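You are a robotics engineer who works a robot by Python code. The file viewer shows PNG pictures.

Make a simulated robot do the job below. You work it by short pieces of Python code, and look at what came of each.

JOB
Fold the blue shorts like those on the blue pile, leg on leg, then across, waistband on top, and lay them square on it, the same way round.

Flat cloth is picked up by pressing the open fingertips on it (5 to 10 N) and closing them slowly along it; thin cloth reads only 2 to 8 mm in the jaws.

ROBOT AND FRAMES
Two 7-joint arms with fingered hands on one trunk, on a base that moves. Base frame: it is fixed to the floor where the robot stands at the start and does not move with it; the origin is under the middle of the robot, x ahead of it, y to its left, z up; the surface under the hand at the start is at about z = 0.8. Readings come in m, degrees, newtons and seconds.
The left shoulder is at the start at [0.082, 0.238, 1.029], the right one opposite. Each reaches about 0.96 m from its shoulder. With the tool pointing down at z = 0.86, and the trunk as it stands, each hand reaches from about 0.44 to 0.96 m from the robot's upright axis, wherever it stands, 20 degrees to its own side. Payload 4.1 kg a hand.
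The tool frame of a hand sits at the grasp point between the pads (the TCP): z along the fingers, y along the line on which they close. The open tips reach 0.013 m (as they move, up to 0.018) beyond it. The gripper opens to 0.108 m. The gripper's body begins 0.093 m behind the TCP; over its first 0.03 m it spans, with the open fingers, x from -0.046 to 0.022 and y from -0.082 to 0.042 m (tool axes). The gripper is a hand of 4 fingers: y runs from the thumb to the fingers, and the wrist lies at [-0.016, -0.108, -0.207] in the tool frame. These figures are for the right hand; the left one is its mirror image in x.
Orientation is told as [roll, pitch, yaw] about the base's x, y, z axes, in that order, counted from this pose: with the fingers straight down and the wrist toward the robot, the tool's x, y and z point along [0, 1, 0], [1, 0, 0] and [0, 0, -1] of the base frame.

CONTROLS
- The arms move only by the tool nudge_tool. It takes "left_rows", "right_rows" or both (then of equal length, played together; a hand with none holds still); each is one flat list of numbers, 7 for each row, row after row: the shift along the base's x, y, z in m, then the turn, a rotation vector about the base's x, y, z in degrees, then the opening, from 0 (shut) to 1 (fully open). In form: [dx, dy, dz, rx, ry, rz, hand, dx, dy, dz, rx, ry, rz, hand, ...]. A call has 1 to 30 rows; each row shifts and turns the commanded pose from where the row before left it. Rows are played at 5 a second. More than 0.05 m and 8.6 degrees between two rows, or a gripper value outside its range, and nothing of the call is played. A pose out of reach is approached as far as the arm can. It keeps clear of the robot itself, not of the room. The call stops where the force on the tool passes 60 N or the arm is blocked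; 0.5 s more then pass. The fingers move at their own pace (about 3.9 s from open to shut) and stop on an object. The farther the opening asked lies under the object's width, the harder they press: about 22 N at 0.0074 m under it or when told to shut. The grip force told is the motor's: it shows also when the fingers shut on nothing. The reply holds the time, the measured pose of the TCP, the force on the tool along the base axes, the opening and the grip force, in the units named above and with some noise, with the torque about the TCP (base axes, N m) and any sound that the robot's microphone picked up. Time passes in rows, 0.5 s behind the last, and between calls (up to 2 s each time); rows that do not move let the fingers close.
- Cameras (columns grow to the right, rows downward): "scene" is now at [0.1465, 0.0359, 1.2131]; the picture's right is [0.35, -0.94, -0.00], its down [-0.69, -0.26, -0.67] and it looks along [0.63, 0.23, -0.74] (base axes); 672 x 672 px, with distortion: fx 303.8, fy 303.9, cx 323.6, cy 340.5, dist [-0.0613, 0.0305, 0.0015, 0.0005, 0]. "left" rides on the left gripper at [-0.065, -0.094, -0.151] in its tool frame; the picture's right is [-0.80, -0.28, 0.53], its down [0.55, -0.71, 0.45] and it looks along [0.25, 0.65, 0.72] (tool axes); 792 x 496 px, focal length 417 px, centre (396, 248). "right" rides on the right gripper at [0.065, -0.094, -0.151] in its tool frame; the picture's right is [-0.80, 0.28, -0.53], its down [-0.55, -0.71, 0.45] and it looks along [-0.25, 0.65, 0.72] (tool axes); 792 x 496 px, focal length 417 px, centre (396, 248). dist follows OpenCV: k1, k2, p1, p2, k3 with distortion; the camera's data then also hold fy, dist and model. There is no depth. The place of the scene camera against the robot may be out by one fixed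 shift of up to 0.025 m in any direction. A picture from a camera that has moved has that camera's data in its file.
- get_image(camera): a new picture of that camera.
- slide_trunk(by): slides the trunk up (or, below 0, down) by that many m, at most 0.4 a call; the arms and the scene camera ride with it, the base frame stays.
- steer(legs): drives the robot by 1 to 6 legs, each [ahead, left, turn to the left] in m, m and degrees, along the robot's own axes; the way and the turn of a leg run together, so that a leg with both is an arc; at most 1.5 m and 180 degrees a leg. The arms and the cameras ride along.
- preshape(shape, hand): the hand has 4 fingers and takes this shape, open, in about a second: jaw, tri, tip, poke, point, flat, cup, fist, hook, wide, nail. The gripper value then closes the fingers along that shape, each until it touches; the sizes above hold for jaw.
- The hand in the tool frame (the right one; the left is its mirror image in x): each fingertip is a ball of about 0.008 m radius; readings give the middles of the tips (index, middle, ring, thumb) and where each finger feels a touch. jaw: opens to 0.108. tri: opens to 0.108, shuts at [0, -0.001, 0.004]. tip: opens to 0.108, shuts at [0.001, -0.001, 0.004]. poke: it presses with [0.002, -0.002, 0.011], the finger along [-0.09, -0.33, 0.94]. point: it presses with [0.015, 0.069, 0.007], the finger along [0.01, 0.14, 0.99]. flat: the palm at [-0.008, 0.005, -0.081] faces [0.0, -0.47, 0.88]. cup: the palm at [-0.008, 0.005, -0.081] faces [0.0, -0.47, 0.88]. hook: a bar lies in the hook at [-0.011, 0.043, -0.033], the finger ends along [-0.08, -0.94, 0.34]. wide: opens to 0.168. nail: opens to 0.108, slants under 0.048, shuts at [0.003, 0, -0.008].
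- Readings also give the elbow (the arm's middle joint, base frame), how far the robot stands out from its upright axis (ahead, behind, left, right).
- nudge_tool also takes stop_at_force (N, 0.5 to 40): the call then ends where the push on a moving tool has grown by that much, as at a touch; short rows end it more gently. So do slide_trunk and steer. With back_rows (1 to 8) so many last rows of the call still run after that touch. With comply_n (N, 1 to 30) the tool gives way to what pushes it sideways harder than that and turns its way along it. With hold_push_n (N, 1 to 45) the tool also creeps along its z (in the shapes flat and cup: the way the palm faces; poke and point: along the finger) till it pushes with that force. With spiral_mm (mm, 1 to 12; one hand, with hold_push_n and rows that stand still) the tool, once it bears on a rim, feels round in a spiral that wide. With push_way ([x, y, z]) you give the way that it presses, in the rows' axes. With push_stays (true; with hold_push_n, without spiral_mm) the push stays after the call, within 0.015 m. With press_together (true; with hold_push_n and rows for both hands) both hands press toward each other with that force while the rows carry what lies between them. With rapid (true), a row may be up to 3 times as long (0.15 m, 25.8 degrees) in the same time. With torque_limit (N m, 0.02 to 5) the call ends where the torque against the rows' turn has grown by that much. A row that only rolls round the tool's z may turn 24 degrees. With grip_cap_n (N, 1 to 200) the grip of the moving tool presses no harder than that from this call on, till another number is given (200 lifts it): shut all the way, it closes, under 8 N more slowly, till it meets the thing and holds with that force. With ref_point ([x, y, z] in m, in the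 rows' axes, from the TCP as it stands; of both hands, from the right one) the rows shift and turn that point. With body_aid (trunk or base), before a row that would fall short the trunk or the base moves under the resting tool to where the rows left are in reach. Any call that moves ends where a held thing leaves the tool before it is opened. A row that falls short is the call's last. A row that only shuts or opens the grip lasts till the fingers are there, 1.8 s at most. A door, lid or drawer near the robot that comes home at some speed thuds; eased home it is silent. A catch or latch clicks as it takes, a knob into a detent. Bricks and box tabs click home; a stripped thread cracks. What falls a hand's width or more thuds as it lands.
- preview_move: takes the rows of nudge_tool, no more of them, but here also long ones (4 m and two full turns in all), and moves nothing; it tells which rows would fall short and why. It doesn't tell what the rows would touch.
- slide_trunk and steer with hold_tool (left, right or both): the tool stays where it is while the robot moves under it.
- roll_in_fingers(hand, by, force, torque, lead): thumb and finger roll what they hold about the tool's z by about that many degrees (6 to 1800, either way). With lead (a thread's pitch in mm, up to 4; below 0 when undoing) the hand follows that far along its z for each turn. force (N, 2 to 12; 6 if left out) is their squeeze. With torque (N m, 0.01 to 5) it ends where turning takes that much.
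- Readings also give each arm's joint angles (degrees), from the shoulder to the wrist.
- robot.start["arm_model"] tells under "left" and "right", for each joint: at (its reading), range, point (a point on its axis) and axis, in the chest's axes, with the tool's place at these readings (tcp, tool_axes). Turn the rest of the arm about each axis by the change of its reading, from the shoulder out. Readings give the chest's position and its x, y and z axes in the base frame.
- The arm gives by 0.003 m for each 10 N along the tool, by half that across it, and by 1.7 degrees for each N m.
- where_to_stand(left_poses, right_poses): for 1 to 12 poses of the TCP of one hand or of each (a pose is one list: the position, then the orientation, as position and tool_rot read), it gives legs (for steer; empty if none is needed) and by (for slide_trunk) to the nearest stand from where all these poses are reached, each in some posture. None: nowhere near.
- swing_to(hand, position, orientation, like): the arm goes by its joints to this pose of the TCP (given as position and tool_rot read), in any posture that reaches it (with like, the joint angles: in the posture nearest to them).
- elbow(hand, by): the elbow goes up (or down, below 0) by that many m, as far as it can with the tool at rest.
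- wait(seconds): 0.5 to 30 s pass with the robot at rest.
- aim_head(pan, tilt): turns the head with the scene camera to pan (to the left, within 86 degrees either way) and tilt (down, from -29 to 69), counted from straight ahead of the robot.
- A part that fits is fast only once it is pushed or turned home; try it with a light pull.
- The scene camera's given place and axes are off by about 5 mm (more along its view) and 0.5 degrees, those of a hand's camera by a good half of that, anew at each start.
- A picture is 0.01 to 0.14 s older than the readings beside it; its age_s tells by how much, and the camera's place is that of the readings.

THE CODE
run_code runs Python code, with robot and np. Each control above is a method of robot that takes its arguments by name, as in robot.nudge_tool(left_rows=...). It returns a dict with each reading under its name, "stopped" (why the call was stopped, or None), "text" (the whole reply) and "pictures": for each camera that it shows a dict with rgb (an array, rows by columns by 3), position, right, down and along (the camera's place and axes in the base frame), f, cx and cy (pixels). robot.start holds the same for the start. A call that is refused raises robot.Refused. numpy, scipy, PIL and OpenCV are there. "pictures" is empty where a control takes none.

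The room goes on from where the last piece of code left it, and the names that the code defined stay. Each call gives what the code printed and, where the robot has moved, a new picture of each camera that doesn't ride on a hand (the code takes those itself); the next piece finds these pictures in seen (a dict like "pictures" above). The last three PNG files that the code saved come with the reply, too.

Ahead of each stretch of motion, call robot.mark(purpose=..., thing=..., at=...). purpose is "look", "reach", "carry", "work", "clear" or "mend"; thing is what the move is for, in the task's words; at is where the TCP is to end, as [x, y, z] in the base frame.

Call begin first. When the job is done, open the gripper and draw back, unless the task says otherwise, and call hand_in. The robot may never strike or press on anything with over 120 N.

Request:
begin()

```text
The code runs in /workdir/runs/start0.
time_s: 0.0
left_position: [0.5078, 0.4449, 1.0763]
left_tool_rot: [0.0, 0.1, 0.0]
left_wrist_force: [0.0, 0.0, 0.0]
left_torque: [0.0, 0.0, 0.0]
left_opening: 0.1076
left_finger_force: 0.1
left_shape: jaw
left_fingertips: [[-0.0085, 0.062, 0.0041], [0.0099, 0.0622, 0.0039], [0.0279, 0.0618, 0.0001], [0.0069, -0.0615, 0.0026]]
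left_joint angles: [32.0, 101.0, 3.7, 122.5, 94.9, -83.9, 41.9]
left_elbow: [0.129, 0.607, 1.125]
right_position: [0.6479, -0.0968, 1.0463]
right_tool_rot: [0.0, 0.1, 0.0]
right_wrist_force: [0.0, 0.0, 0.0]
right_torque: [0.0, 0.0, 0.0]
right_opening: 0.1079
right_finger_force: 0.0
right_shape: jaw
right_fingertips: [[0.0089, 0.0612, 0.0045], [-0.0095, 0.0624, 0.0039], [-0.028, 0.0623, 0.0], [-0.0071, -0.0613, 0.0028]]
right_joint angles: [96.4, 52.7, -56.9, 90.3, -106.4, 92.2, -123.7]
right_elbow: [0.415, -0.408, 1.159]
trunk travel left (down, up): [-0.532, 0.408]
robot x, y, heading: [-0.001, -0.0003, 0.0]
stands out: [0.73, 0.29, 0.68, 0.48]
chest position: [0.0037, 0.0013, 1.0251]
chest axes: [[1.0, 0.0, -0.0036], [0.0, 1.0, -0.0012], [0.0036, 0.0012, 1.0]]
head pan, tilt: [20.4, 47.6]
at 0 s; pictures: scene
```

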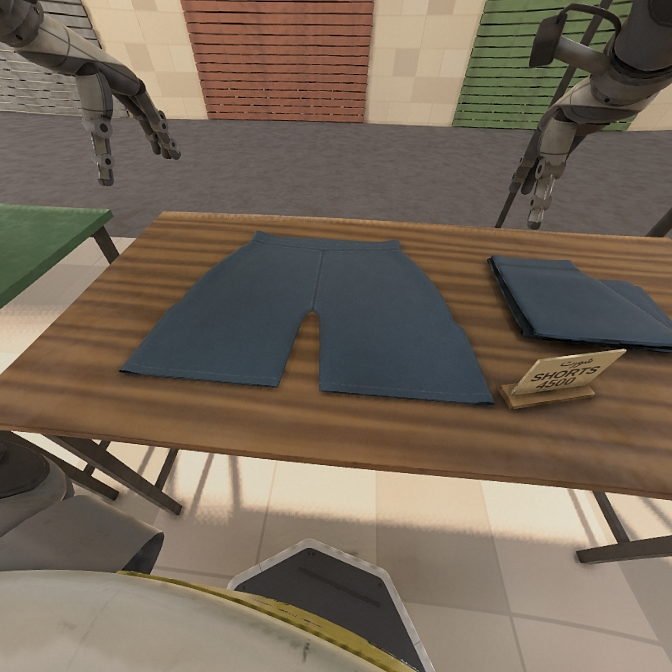

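```python
from PIL import Image
import cv2
print(robot.start.keys())
s=robot.start['pictures']['scene']
print({k:v for k,v in s.items() if k!='rgb'})
def grab(c):
    r=robot.get_image(camera=c)
    return r['pictures'][c]
P={}
for c in ['scene','left','right']:
    P[c]=grab(c)
    print(c,{k:v for k,v in P[c].items() if k!='rgb'})
Image.fromarray(P['scene']['rgb']).resize((1344,1344),Image.LANCZOS).save('s.png')
Image.fromarray(P['left']['rgb']).save('l.png')
Image.fromarray(P['right']['rgb']).save('r.png')
print(robot.start['arm_model'])
```

```text
dict_keys(['stopped', 'text', 'time_s', 'left_position', 'left_tool_rot', 'left_wrist_force', 'left_torque', 'left_opening', 'left_finger_force', 'left_shape', 'left_fingertips', 'left_joint angles', 'left_elbow', 'right_position', 'right_tool_rot', 'right_wrist_force', 'right_torque', 'right_opening', 'right_finger_force', 'right_shape', 'right_fingertips', 'right_joint angles', 'right_elbow', 'trunk travel left (down, up)', 'robot x, y, heading', 'stands out', 'chest position', 'chest axes', 'head pan, tilt', 'pictures', 'arm_model'])
{'position': array([0.1465, 0.0359, 1.2131]), 'right': array([ 3.492e-01, -9.370e-01, -1.000e-04]), 'down': array([-0.6947, -0.2588, -0.6711]), 'along': array([ 0.6288,  0.2344, -0.7413]), 'f': 303.8, 'cx': 323.6, 'cy': 340.5, 'fy': 303.9, 'dist': array([-0.0613,  0.0305,  0.0015,  0.0005,  0.    ]), 'model': 'radial', 'age_s': 0.048}
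scene {'position': array([0.1465, 0.0359, 1.2131]), 'right': array([ 3.492e-01, -9.370e-01, -1.000e-04]), 'down': array([-0.6947, -0.2588, -0.6711]), 'along': array([ 0.6288,  0.2344, -0.7413]), 'f': 303.8, 'cx': 323.6, 'cy': 340.5, 'fy': 303.9, 'dist': array([-0.0613,  0.0305,  0.0015,  0.0005,  0.    ]), 'model': 'radial', 'age_s': 0.048}
left {'position': array([0.4139, 0.3802, 1.2276]), 'right': array([-0.2835, -0.798 , -0.5319]), 'down': array([-0.7065,  0.5489, -0.4468]), 'along': array([ 0.6485,  0.2491, -0.7194]), 'f': 417.2, 'cx': 396.0, 'cy': 248.0, 'age_s': 0.045}
right {'position': array([ 0.5544, -0.0325,  1.1968]), 'right': array([ 0.2841, -0.7976,  0.5322]), 'down': array([-0.7062, -0.5494, -0.4464]), 'along': array([ 0.6485, -0.249 , -0.7194]), 'f': 417.2, 'cx': 396.0, 'cy': 248.0, 'age_s': 0.037}
{'left': {'at': [31.98, 100.97, 3.73, 122.45, 94.9, -83.87, 41.88], 'range': [[-66.0, 170.0], [-23.0, 147.0], [-147.0, 147.0], [2.0, 144.0], [-164.0, 164.0], [-115.0, 115.0], [-172.0, 172.0]], 'point': [[0.0663, 0.1644, 0.0007], [0.0778, 0.237, 0.004], [0.0843, 0.3492, 0.0278], [0.1251, 0.6057, 0.1012], [0.2093, 0.5587, 0.1545], [0.3905, 0.458, 0.2625], [0.4239, 0.4581, 0.2188]], 'axis': [[0.0011, -0.955, -0.2967], [0.8464, -0.1571, 0.5088], [-0.0566, -0.9766, -0.2074], [0.5834, 0.1362, -0.8007], [-0.6533, 0.6644, -0.363], [-0.5306, -0.7438, -0.4065], [-0.6067, -0.0016, 0.7949]], 'slides': [False, False, False, False, False, False, False], 'tcp': [0.5, 0.4422, 0.0562], 'tool_axes': [[-0.0001, 1.0, 0.002], [1.0, 0.0001, 0.0061], [0.0061, 0.002, -1.0]]}, 'right': {'at': [96.38, 52.72, -56.94, 90.31, -106.4, 92.23, -123.75], 'range': [[-66.0, 170.0], [-23.0, 147.0], [-147.0, 147.0], [2.0, 144.0], [-164.0, 164.0], [-115.0, 115.0], [-172.0, 172.0]], 'point': [[0.0663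, -0.1669, 0.0003], [0.0878, -0.2334, 0.0234], [0.1806, -0.2941, 0.0533], [0.4105, -0.4098, 0.1348], [0.4801, -0.3386, 0.182], [0.5309, -0.116, 0.2321], [0.5642, -0.1159, 0.1884]], 'axis': [[-0.0011, -0.9557, 0.2943], [0.1145, -0.2925, -0.9494], [0.8078, -0.5288, 0.2603], [-0.4113, -0.1894, 0.8916], [0.4178, 0.8302, 0.3691], [-0.661, 0.5565, -0.5034], [0.6066, 0.0014, -0.795]], 'slides': [False, False, False, False, False, False, False], 'tcp': [0.6403, -0.0994, 0.0258], 'tool_axes': [[0.0, 1.0, 0.0018], [1.0, 0.0, 0.006], [0.006, 0.0018, -1.0]]}}
at 0 s; pictures: s.png, l.png, r.png
```

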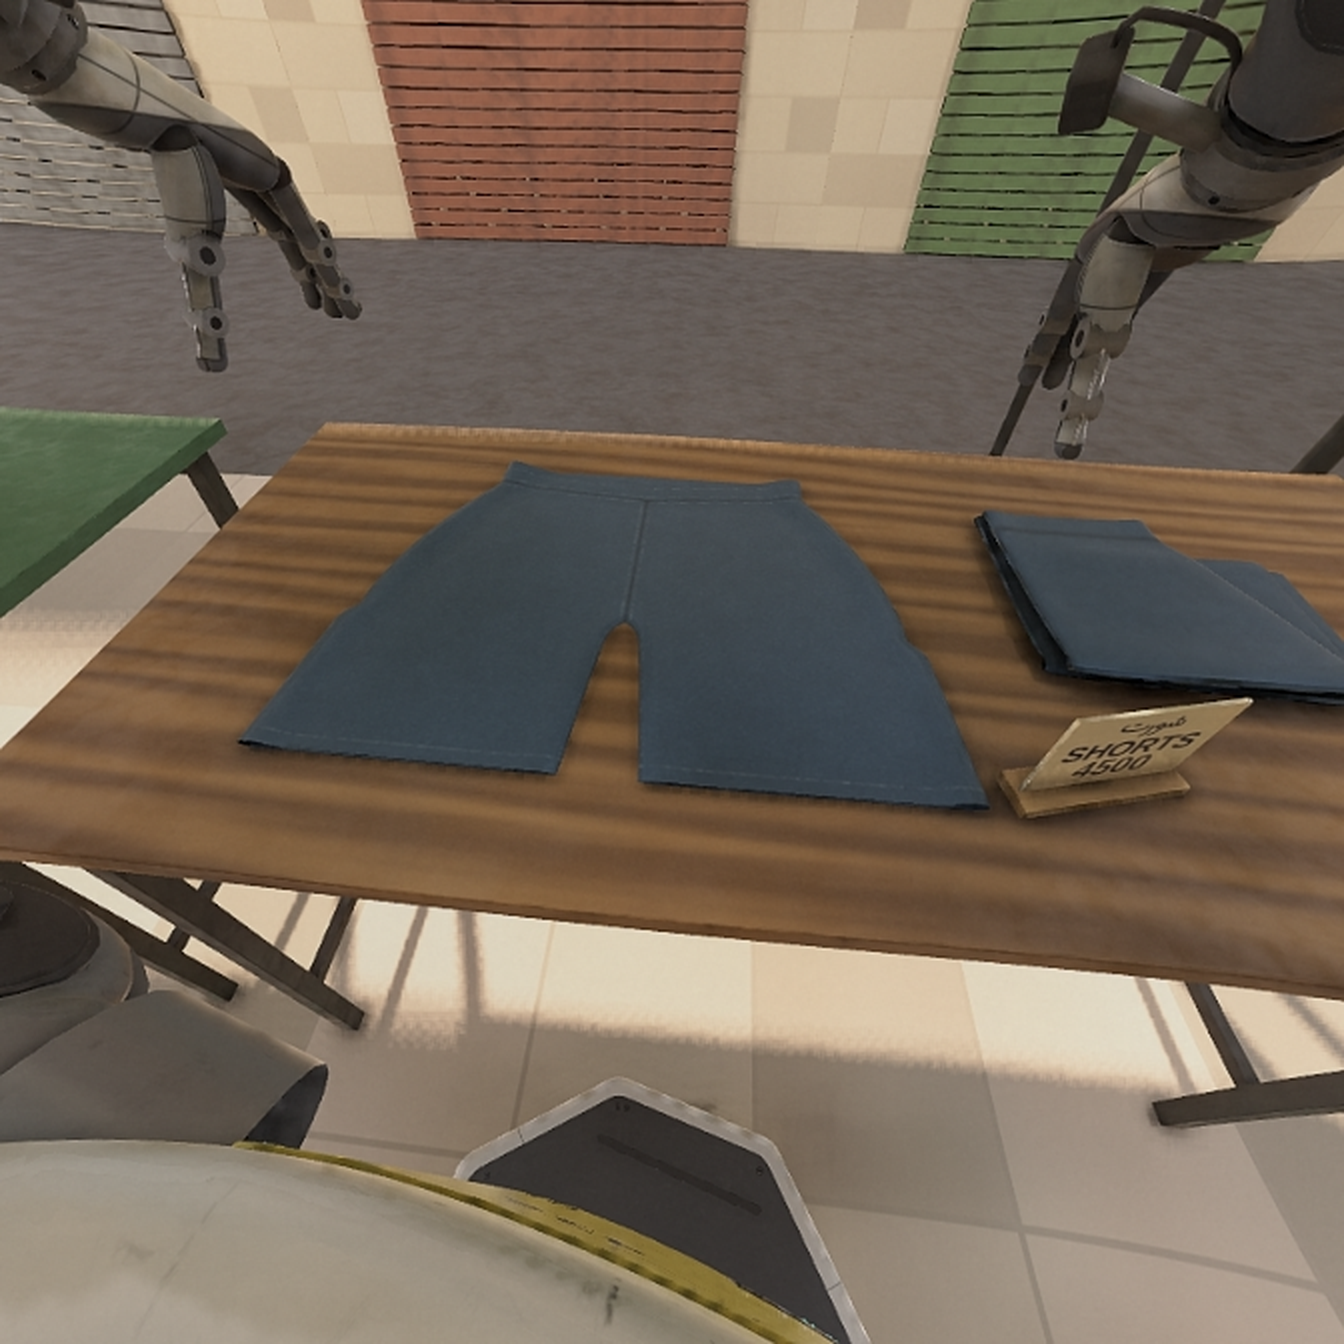

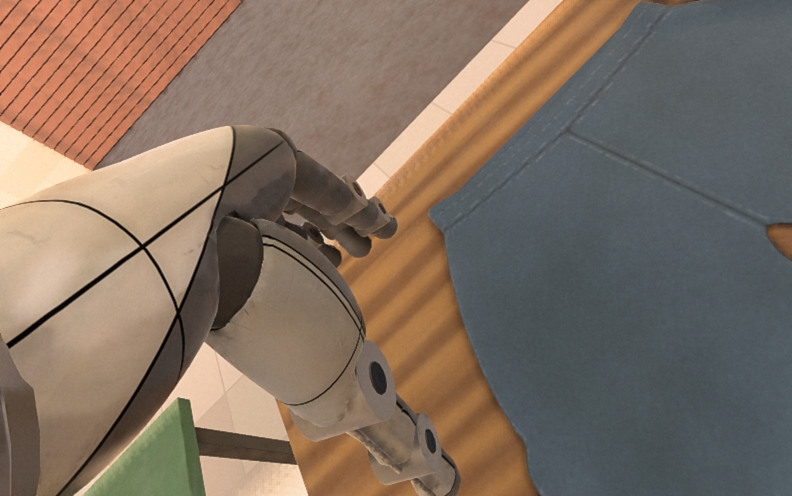

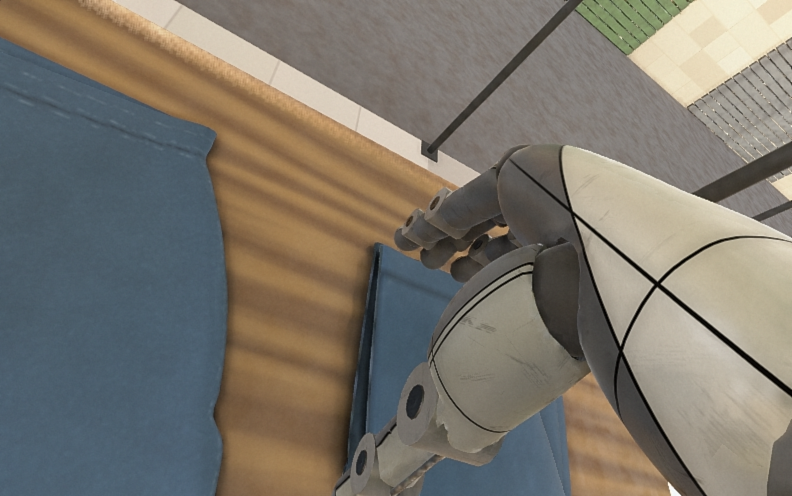

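```python
def proj(c,X):
    X=np.asarray(X,float); d=X-c['position']
    x=d@c['right']; y=d@c['down']; z=d@c['along']
    x=x/z; y=y/z
    if 'dist' in c:
        k1,k2,p1,p2,k3=c['dist']; r2=x*x+y*y
        k=1+k1*r2+k2*r2**2+k3*r2**3
        x,y=x*k+2*p1*x*y+p2*(r2+2*x*x), y*k+p1*(r2+2*y*y)+2*p2*x*y
    return np.stack([c['f']*x+c['cx'], c.get('fy',c['f'])*y+c['cy']],-1), z
def ray(c,u,v):
    K=np.array([[c['f'],0,c['cx']],[0,c.get('fy',c['f']),c['cy']],[0,0,1]])
    p=cv2.undistortPoints(np.array([[[u,v]]],float),K,np.array(c.get('dist',np.zeros(5)),float))[0,0]
    d=p[0]*c['right']+p[1]*c['down']+c['along']
    return d/np.linalg.norm(d)
def onz(c,u,v,z):
    d=ray(c,u,v); return c['position']+d*(z-c['position'][2])/d[2]
def tri(obs):
    A=np.zeros((3,3)); b=np.zeros(3)
    for c,u,v in obs:
        d=ray(c,u,v); M=np.eye(3)-np.outer(d,d); A+=M; b+=M@c['position']
    X=np.linalg.solve(A,b)
    return X,[np.round(proj(c,X)[0]-[u,v],1) for c,u,v in obs]
def topview(c,z,xr=(0.2,1.1),yr=(-0.6,0.8),res=0.001,grid=True,gain=1.0):
    xs=np.arange(xr[1],xr[0],-res); ys=np.arange(yr[1],yr[0],-res)
    Y,X=np.meshgrid(ys,xs)
    uv,dz=proj(c,np.stack([X,Y,np.full_like(X,z)],-1))
    uv[dz<0.02]=-100
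    im=cv2.remap(c['rgb'],uv[...,0].astype(np.float32),uv[...,1].astype(np.float32),cv2.INTER_CUBIC)
    im=np.clip(im.astype(float)*gain,0,255).astype(np.uint8)
    if grid:
        ov=im.copy()
        for x in np.arange(np.ceil(xr[0]*10)/10,xr[1],0.1):
            r=int(round((xr[1]-x)/res)); cv2.line(ov,(0,r),(im.shape[1],r),(255,255,0),1); cv2.putText(im,'%.1f'%x,(2,r-2),0,0.5,(255,255,255),1); cv2.putText(ov,'%.1f'%x,(2,r-2),0,0.5,(255,255,255),1)
        for y in np.arange(np.ceil(yr[0]*10)/10,yr[1],0.1):
            r=int(round((yr[1]-y)/res)); cv2.line(ov,(r,0),(r,im.shape[0]),(255,255,0),1); cv2.putText(im,'%.1f'%y,(r+2,14),0,0.5,(255,255,255),1); cv2.putText(ov,'%.1f'%y,(r+2,14),0,0.5,(255,255,255),1)
        im=cv2.addWeighted(im,0.7,ov,0.3,0)
    return im
def save(im,n): Image.fromarray(im).save(n)
P0=dict(P)
robot.mark(purpose="look",thing="blue pile",at=[0.7,-0.2,0.82])
r=robot.aim_head(pan=-12,tilt=45)
print(r['text'])
P1=grab('scene')
Image.fromarray(P1['rgb']).resize((1344,1344),Image.LANCZOS).save('s.png')
save(topview(P0['scene'],0.8,gain=1.4),'t0.png')
save(topview(P1,0.8,gain=1.4),'t1.png')
```

```text
time_s: 1.4
left_position: [0.5079, 0.4448, 1.0764]
left_tool_rot: [-0.1, 0.1, 0.0]
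left_wrist_force: [-0.3, 0.5, 0.0]
left_torque: [-0.12, 0.03, -0.07]
left_opening: 0.1076
left_finger_force: 0.0
left_shape: jaw
left_fingertips: [[-0.0085, 0.062, 0.0041], [0.0099, 0.0622, 0.0039], [0.0279, 0.0618, 0.0001], [0.0069, -0.0615, 0.0026]]
left_joint angles: [32.3, 101.0, 3.4, 122.4, 95.0, -83.8, 41.9]
left_elbow: [0.129, 0.607, 1.126]
right_position: [0.648, -0.0968, 1.0463]
right_tool_rot: [-0.1, 0.1, 0.0]
right_wrist_force: [0.0, 0.3, -0.3]
right_torque: [-0.02, -0.01, 0.03]
right_opening: 0.1079
right_finger_force: 0.1
right_shape: jaw
right_fingertips: [[0.0089, 0.0612, 0.0045], [-0.0095, 0.0624, 0.0039], [-0.028, 0.0623, 0.0], [-0.0071, -0.0613, 0.0028]]
right_joint angles: [96.4, 52.7, -57.0, 90.2, -106.4, 92.3, -123.8]
right_elbow: [0.415, -0.408, 1.159]
trunk travel left (down, up): [-0.532, 0.408]
robot x, y, heading: [-0.001, -0.0003, 0.0]
stands out: [0.73, 0.29, 0.68, 0.48]
chest position: [0.0037, 0.0012, 1.0251]
chest axes: [[1.0, 0.0, -0.0036], [0.0, 1.0, -0.0012], [0.0036, 0.0012, 1.0]]
head pan, tilt: [-12.0, 45.0]
at 1 s; pictures: scene, s.png, t0.png, t1.png
```

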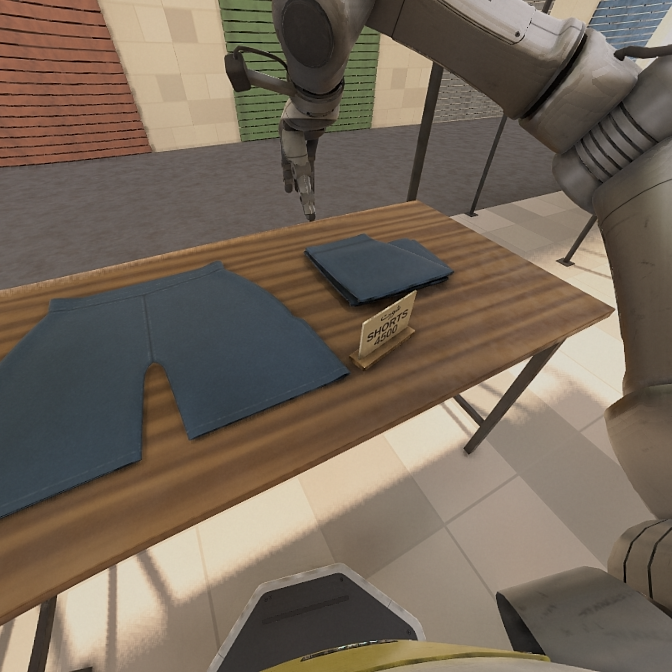

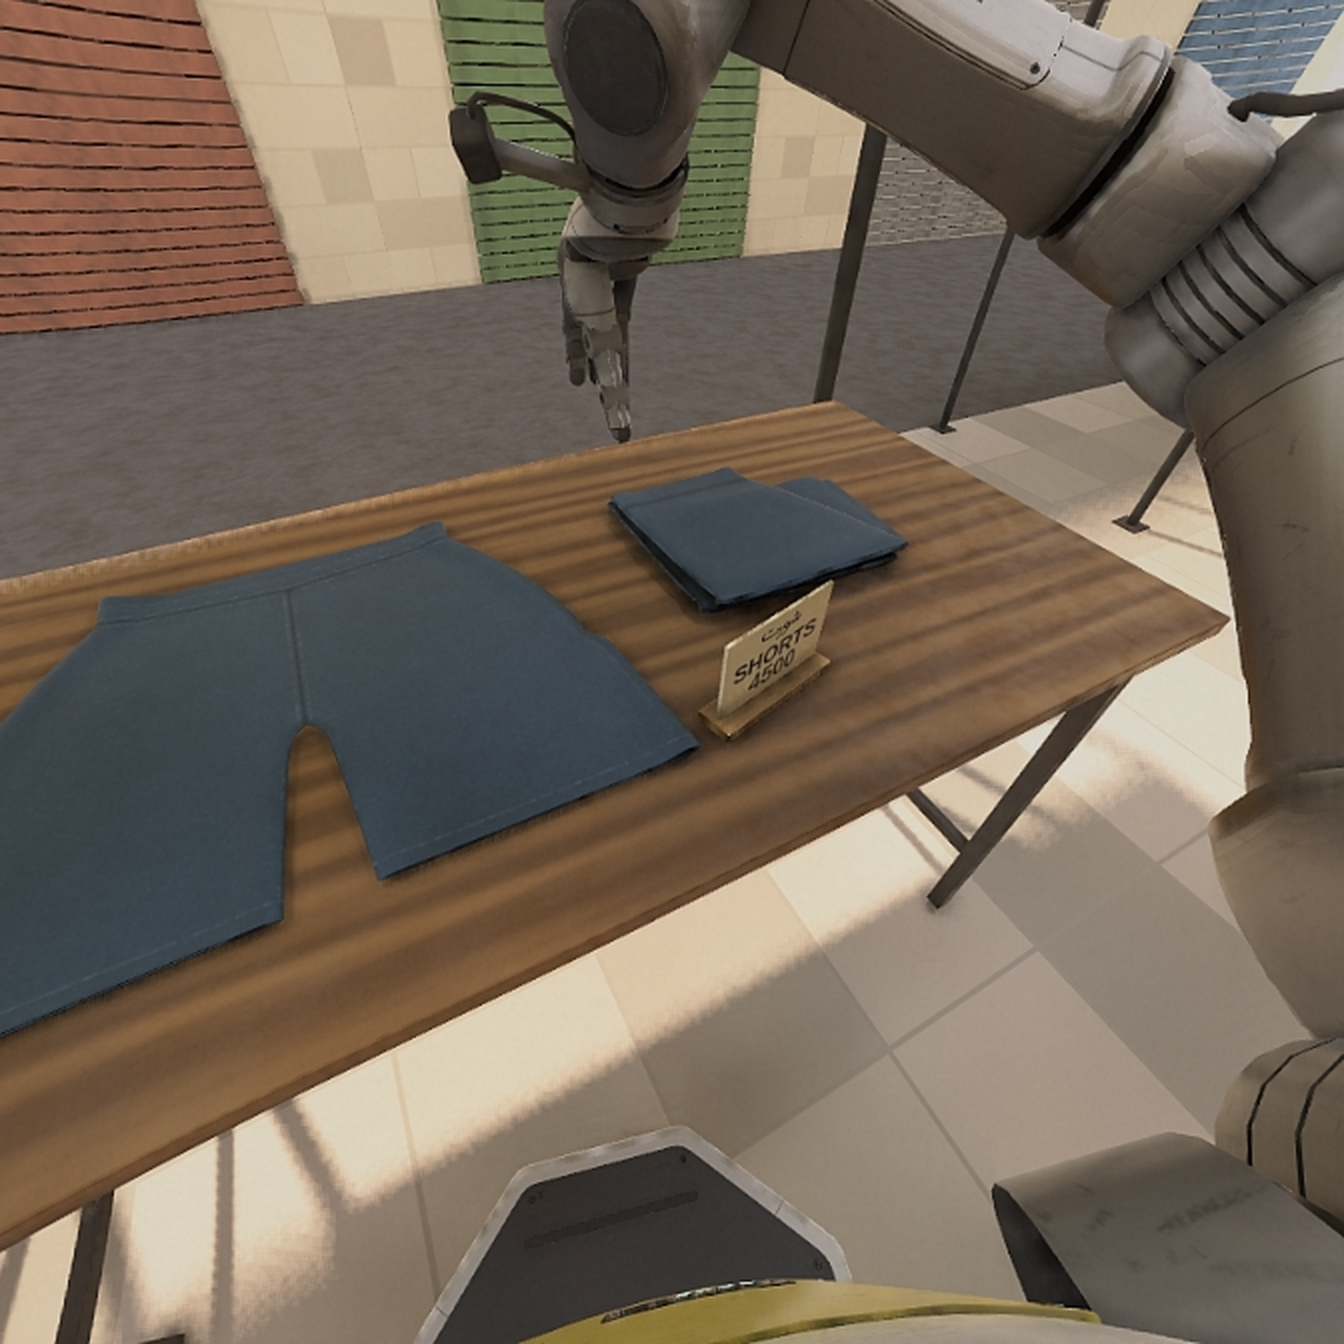

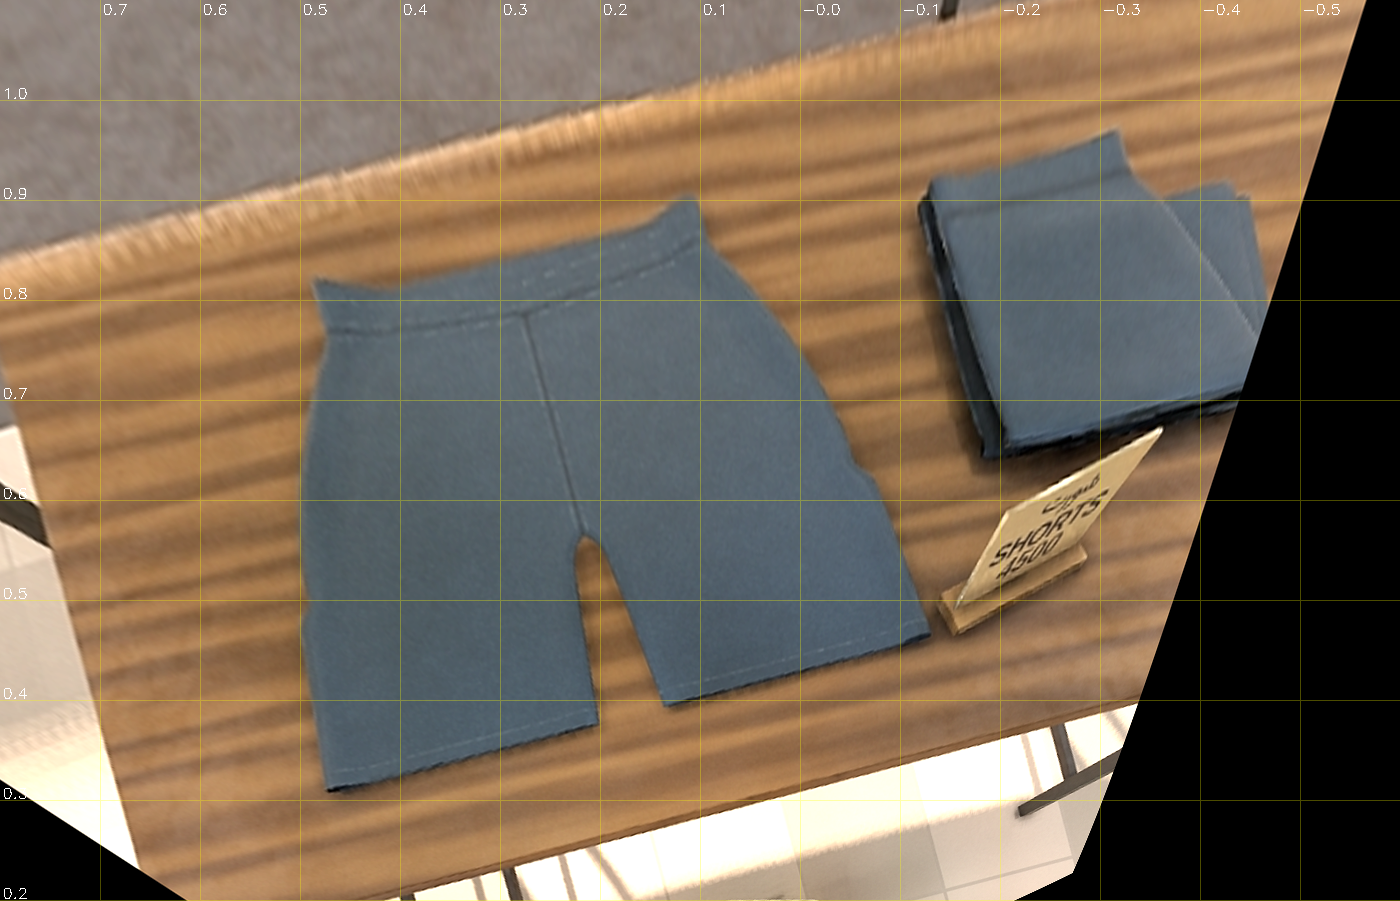

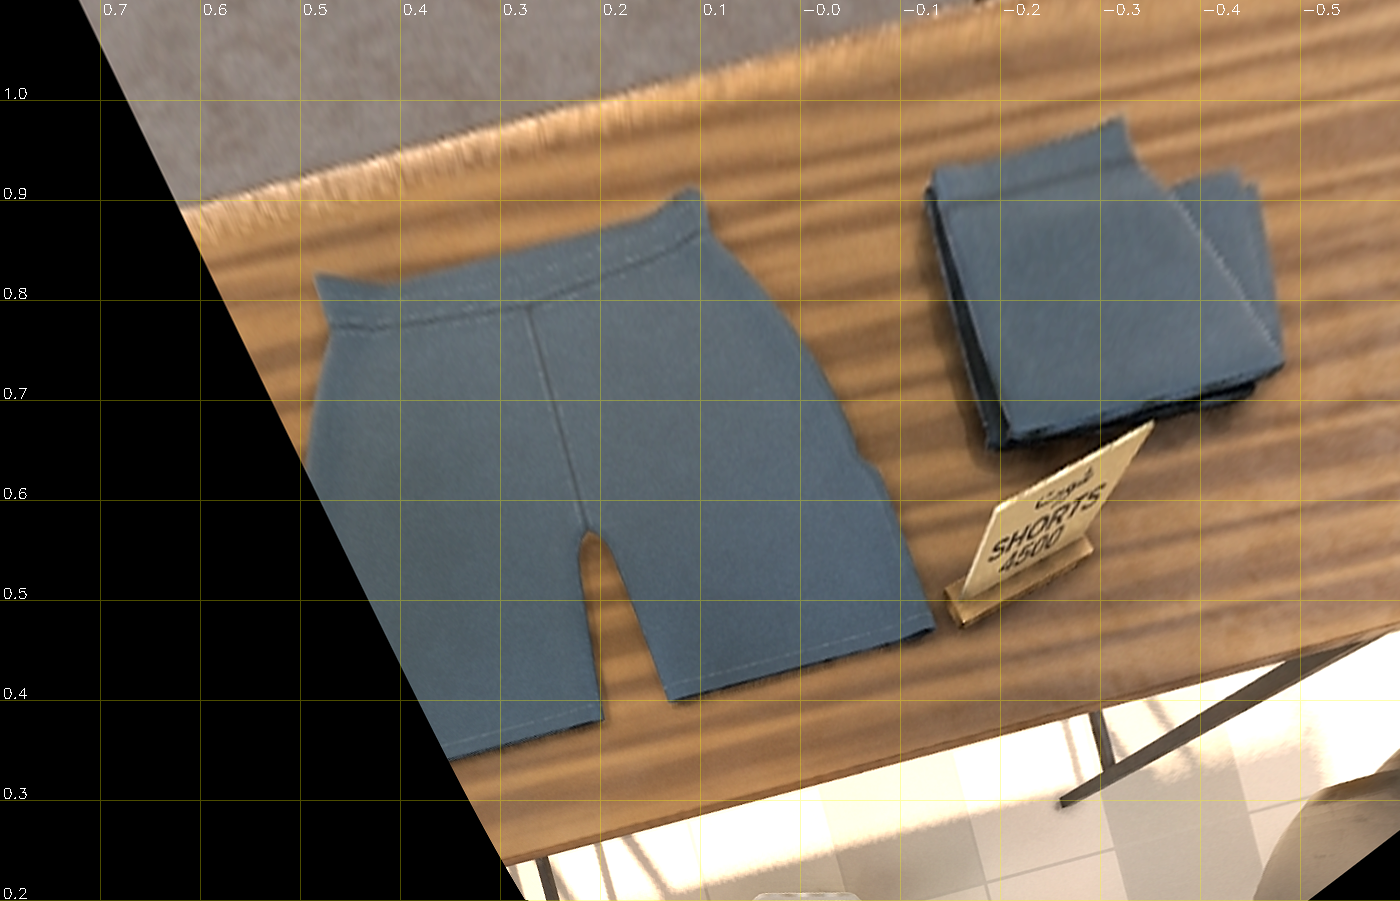

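```python
def avg(c,n=6):
    ps=[grab(c) for _ in range(n)]
    p=dict(ps[-1]); p['rgb']=np.mean([q['rgb'].astype(float) for q in ps],0).round().astype(np.uint8); return p
def crop(c,u0,v0,u1,v1,k=6,gain=1.5,ticks=10):
    im=c['rgb'][v0:v1,u0:u1]
    im=cv2.resize(im,None,fx=k,fy=k,interpolation=cv2.INTER_CUBIC)
    im=np.clip(im.astype(float)*gain,0,255).astype(np.uint8)
    for u in range((u0//ticks+1)*ticks,u1,ticks):
        x=int((u-u0+0.5)*k); cv2.line(im,(x,0),(x,8),(255,255,0),1); cv2.putText(im,str(u),(x-12,20),0,0.4,(255,255,0),1)
    for v in range((v0//ticks+1)*ticks,v1,ticks):
        y=int((v-v0+0.5)*k); cv2.line(im,(0,y),(8,y),(255,255,0),1); cv2.putText(im,str(v),(10,y+4),0,0.4,(255,255,0),1)
    return im
P1=avg('scene')
save(crop(P1,290,220,470,380,k=7,gain=1.8),'a.png')
save(crop(P0['scene'],470,240,672,370,k=7,gain=1.8),'b.png')
PR=avg('right'); PL=avg('left')
save(crop(PR,320,220,600,496,k=4,gain=1.4,ticks=20),'c.png')
```

```text
at 1 s; pictures: a.png, b.png, c.png
```

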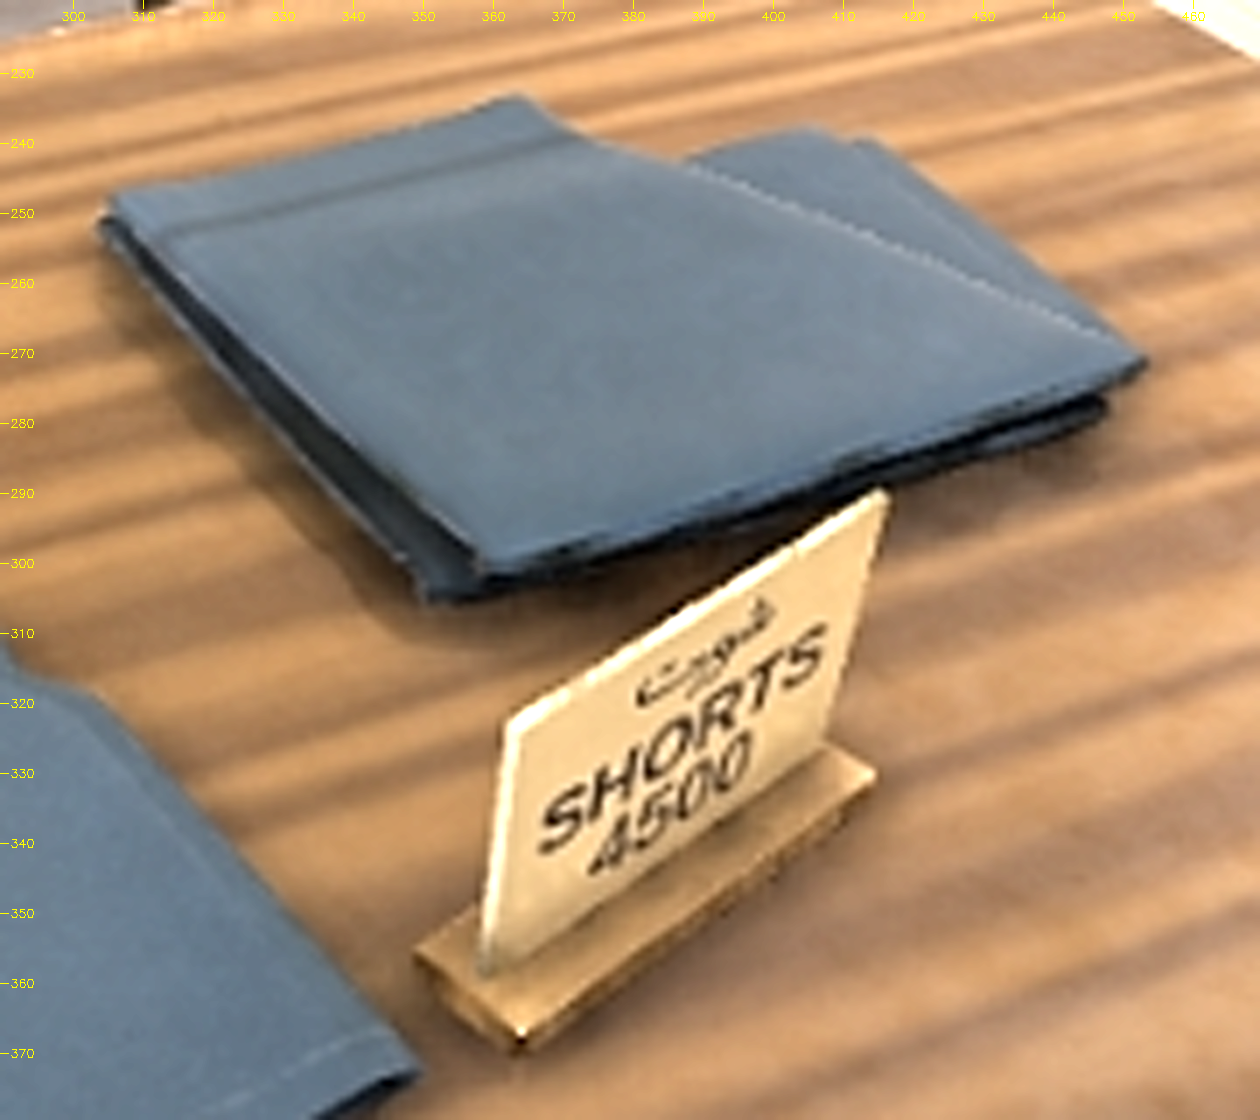

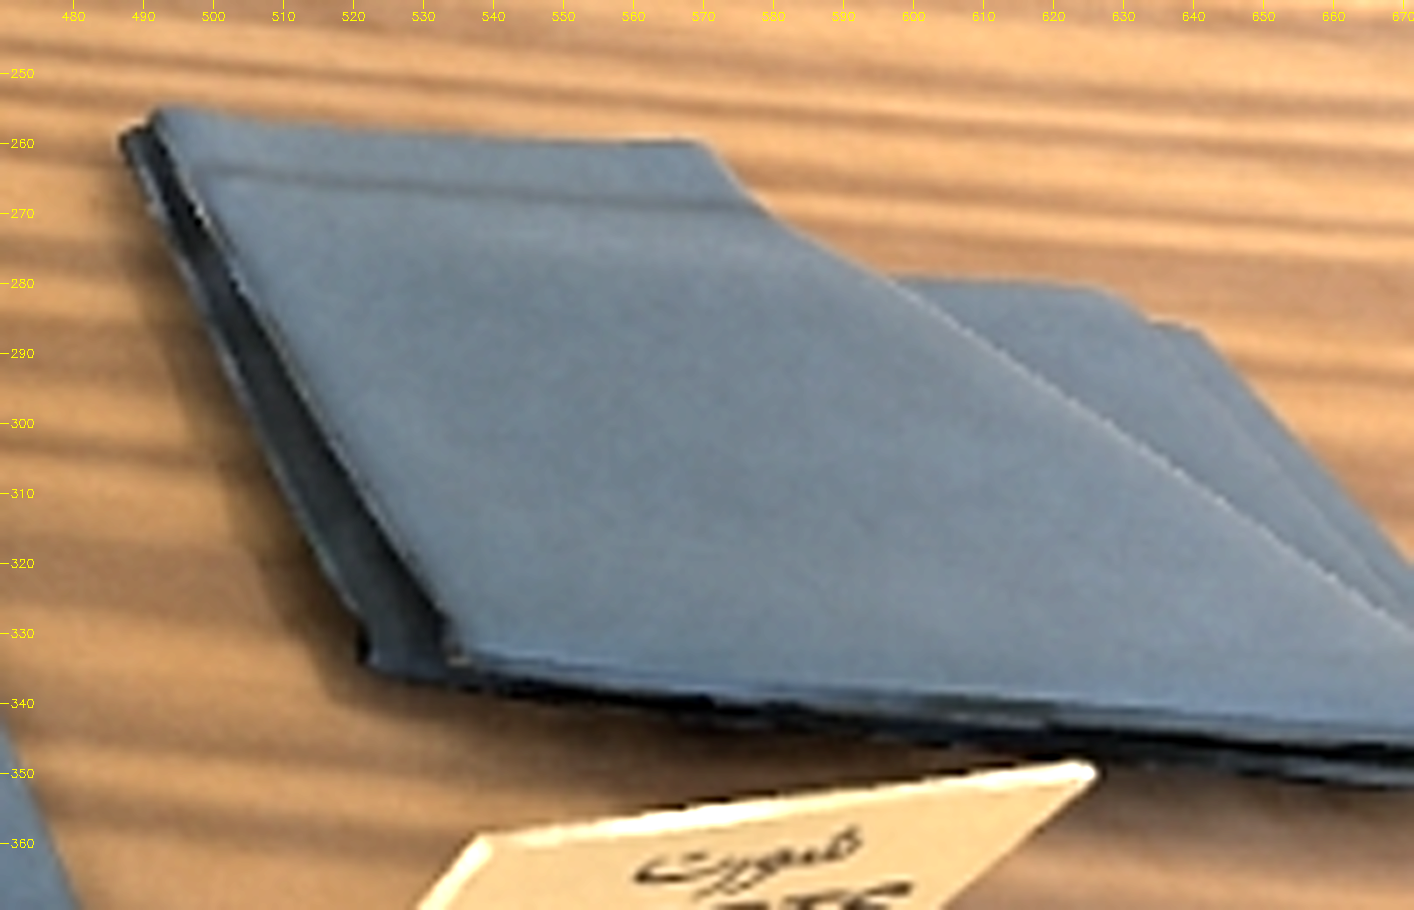

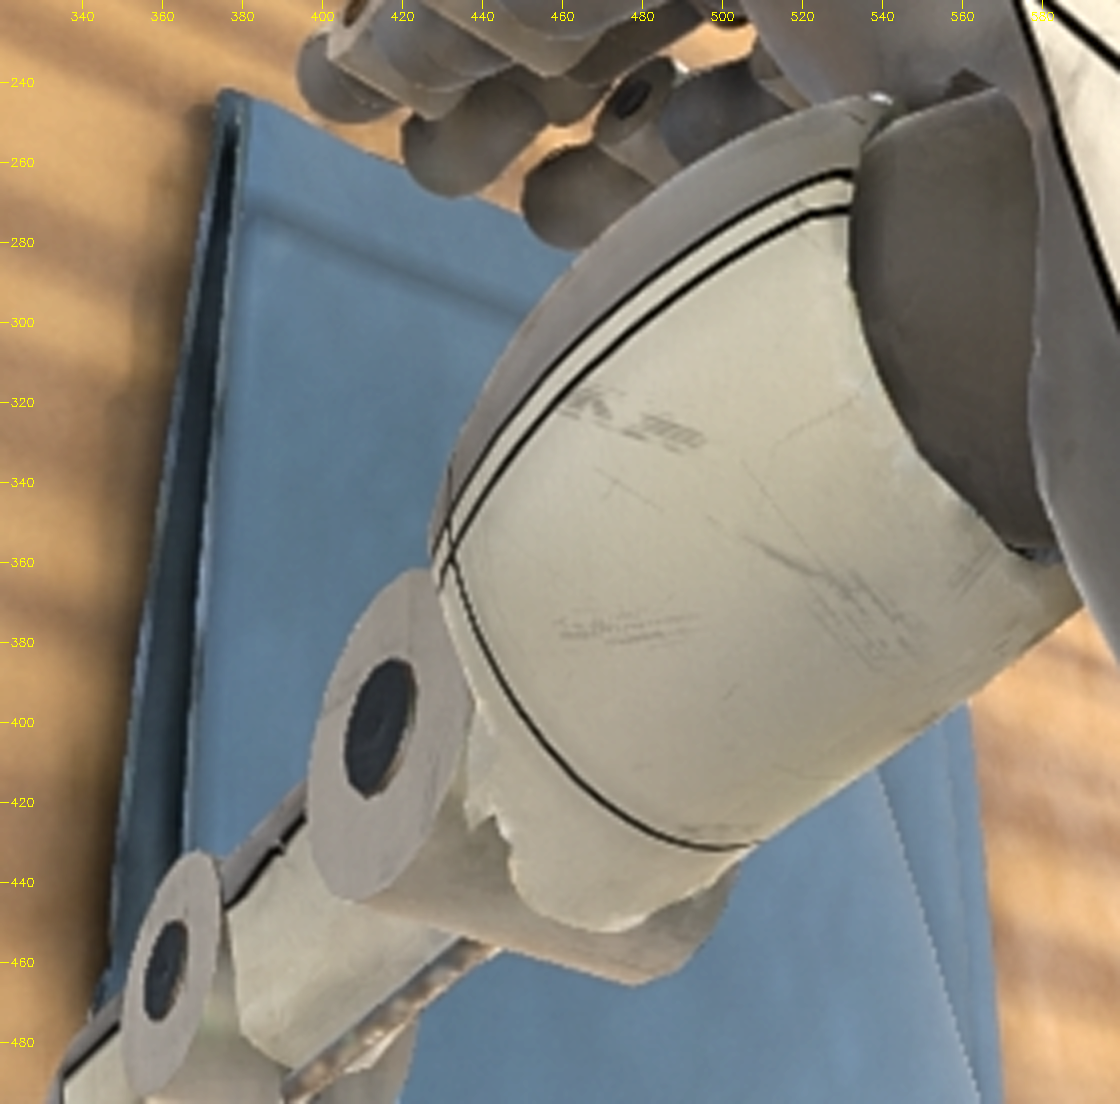

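```python
save(crop(P0['scene'],110,220,340,400,k=6,gain=1.8),'a.png')
save(crop(P0['scene'],290,220,520,420,k=6,gain=1.8),'b.png')
im1=topview(PL,0.8,xr=(0.4,1.0),yr=(-0.3,0.7),gain=1.3)
im2=topview(PR,0.8,xr=(0.4,1.0),yr=(-0.3,0.7),gain=1.3)
save(np.vstack([im1,im2]),'c.png')
```

```text
at 1 s; pictures: a.png, b.png, c.png
```

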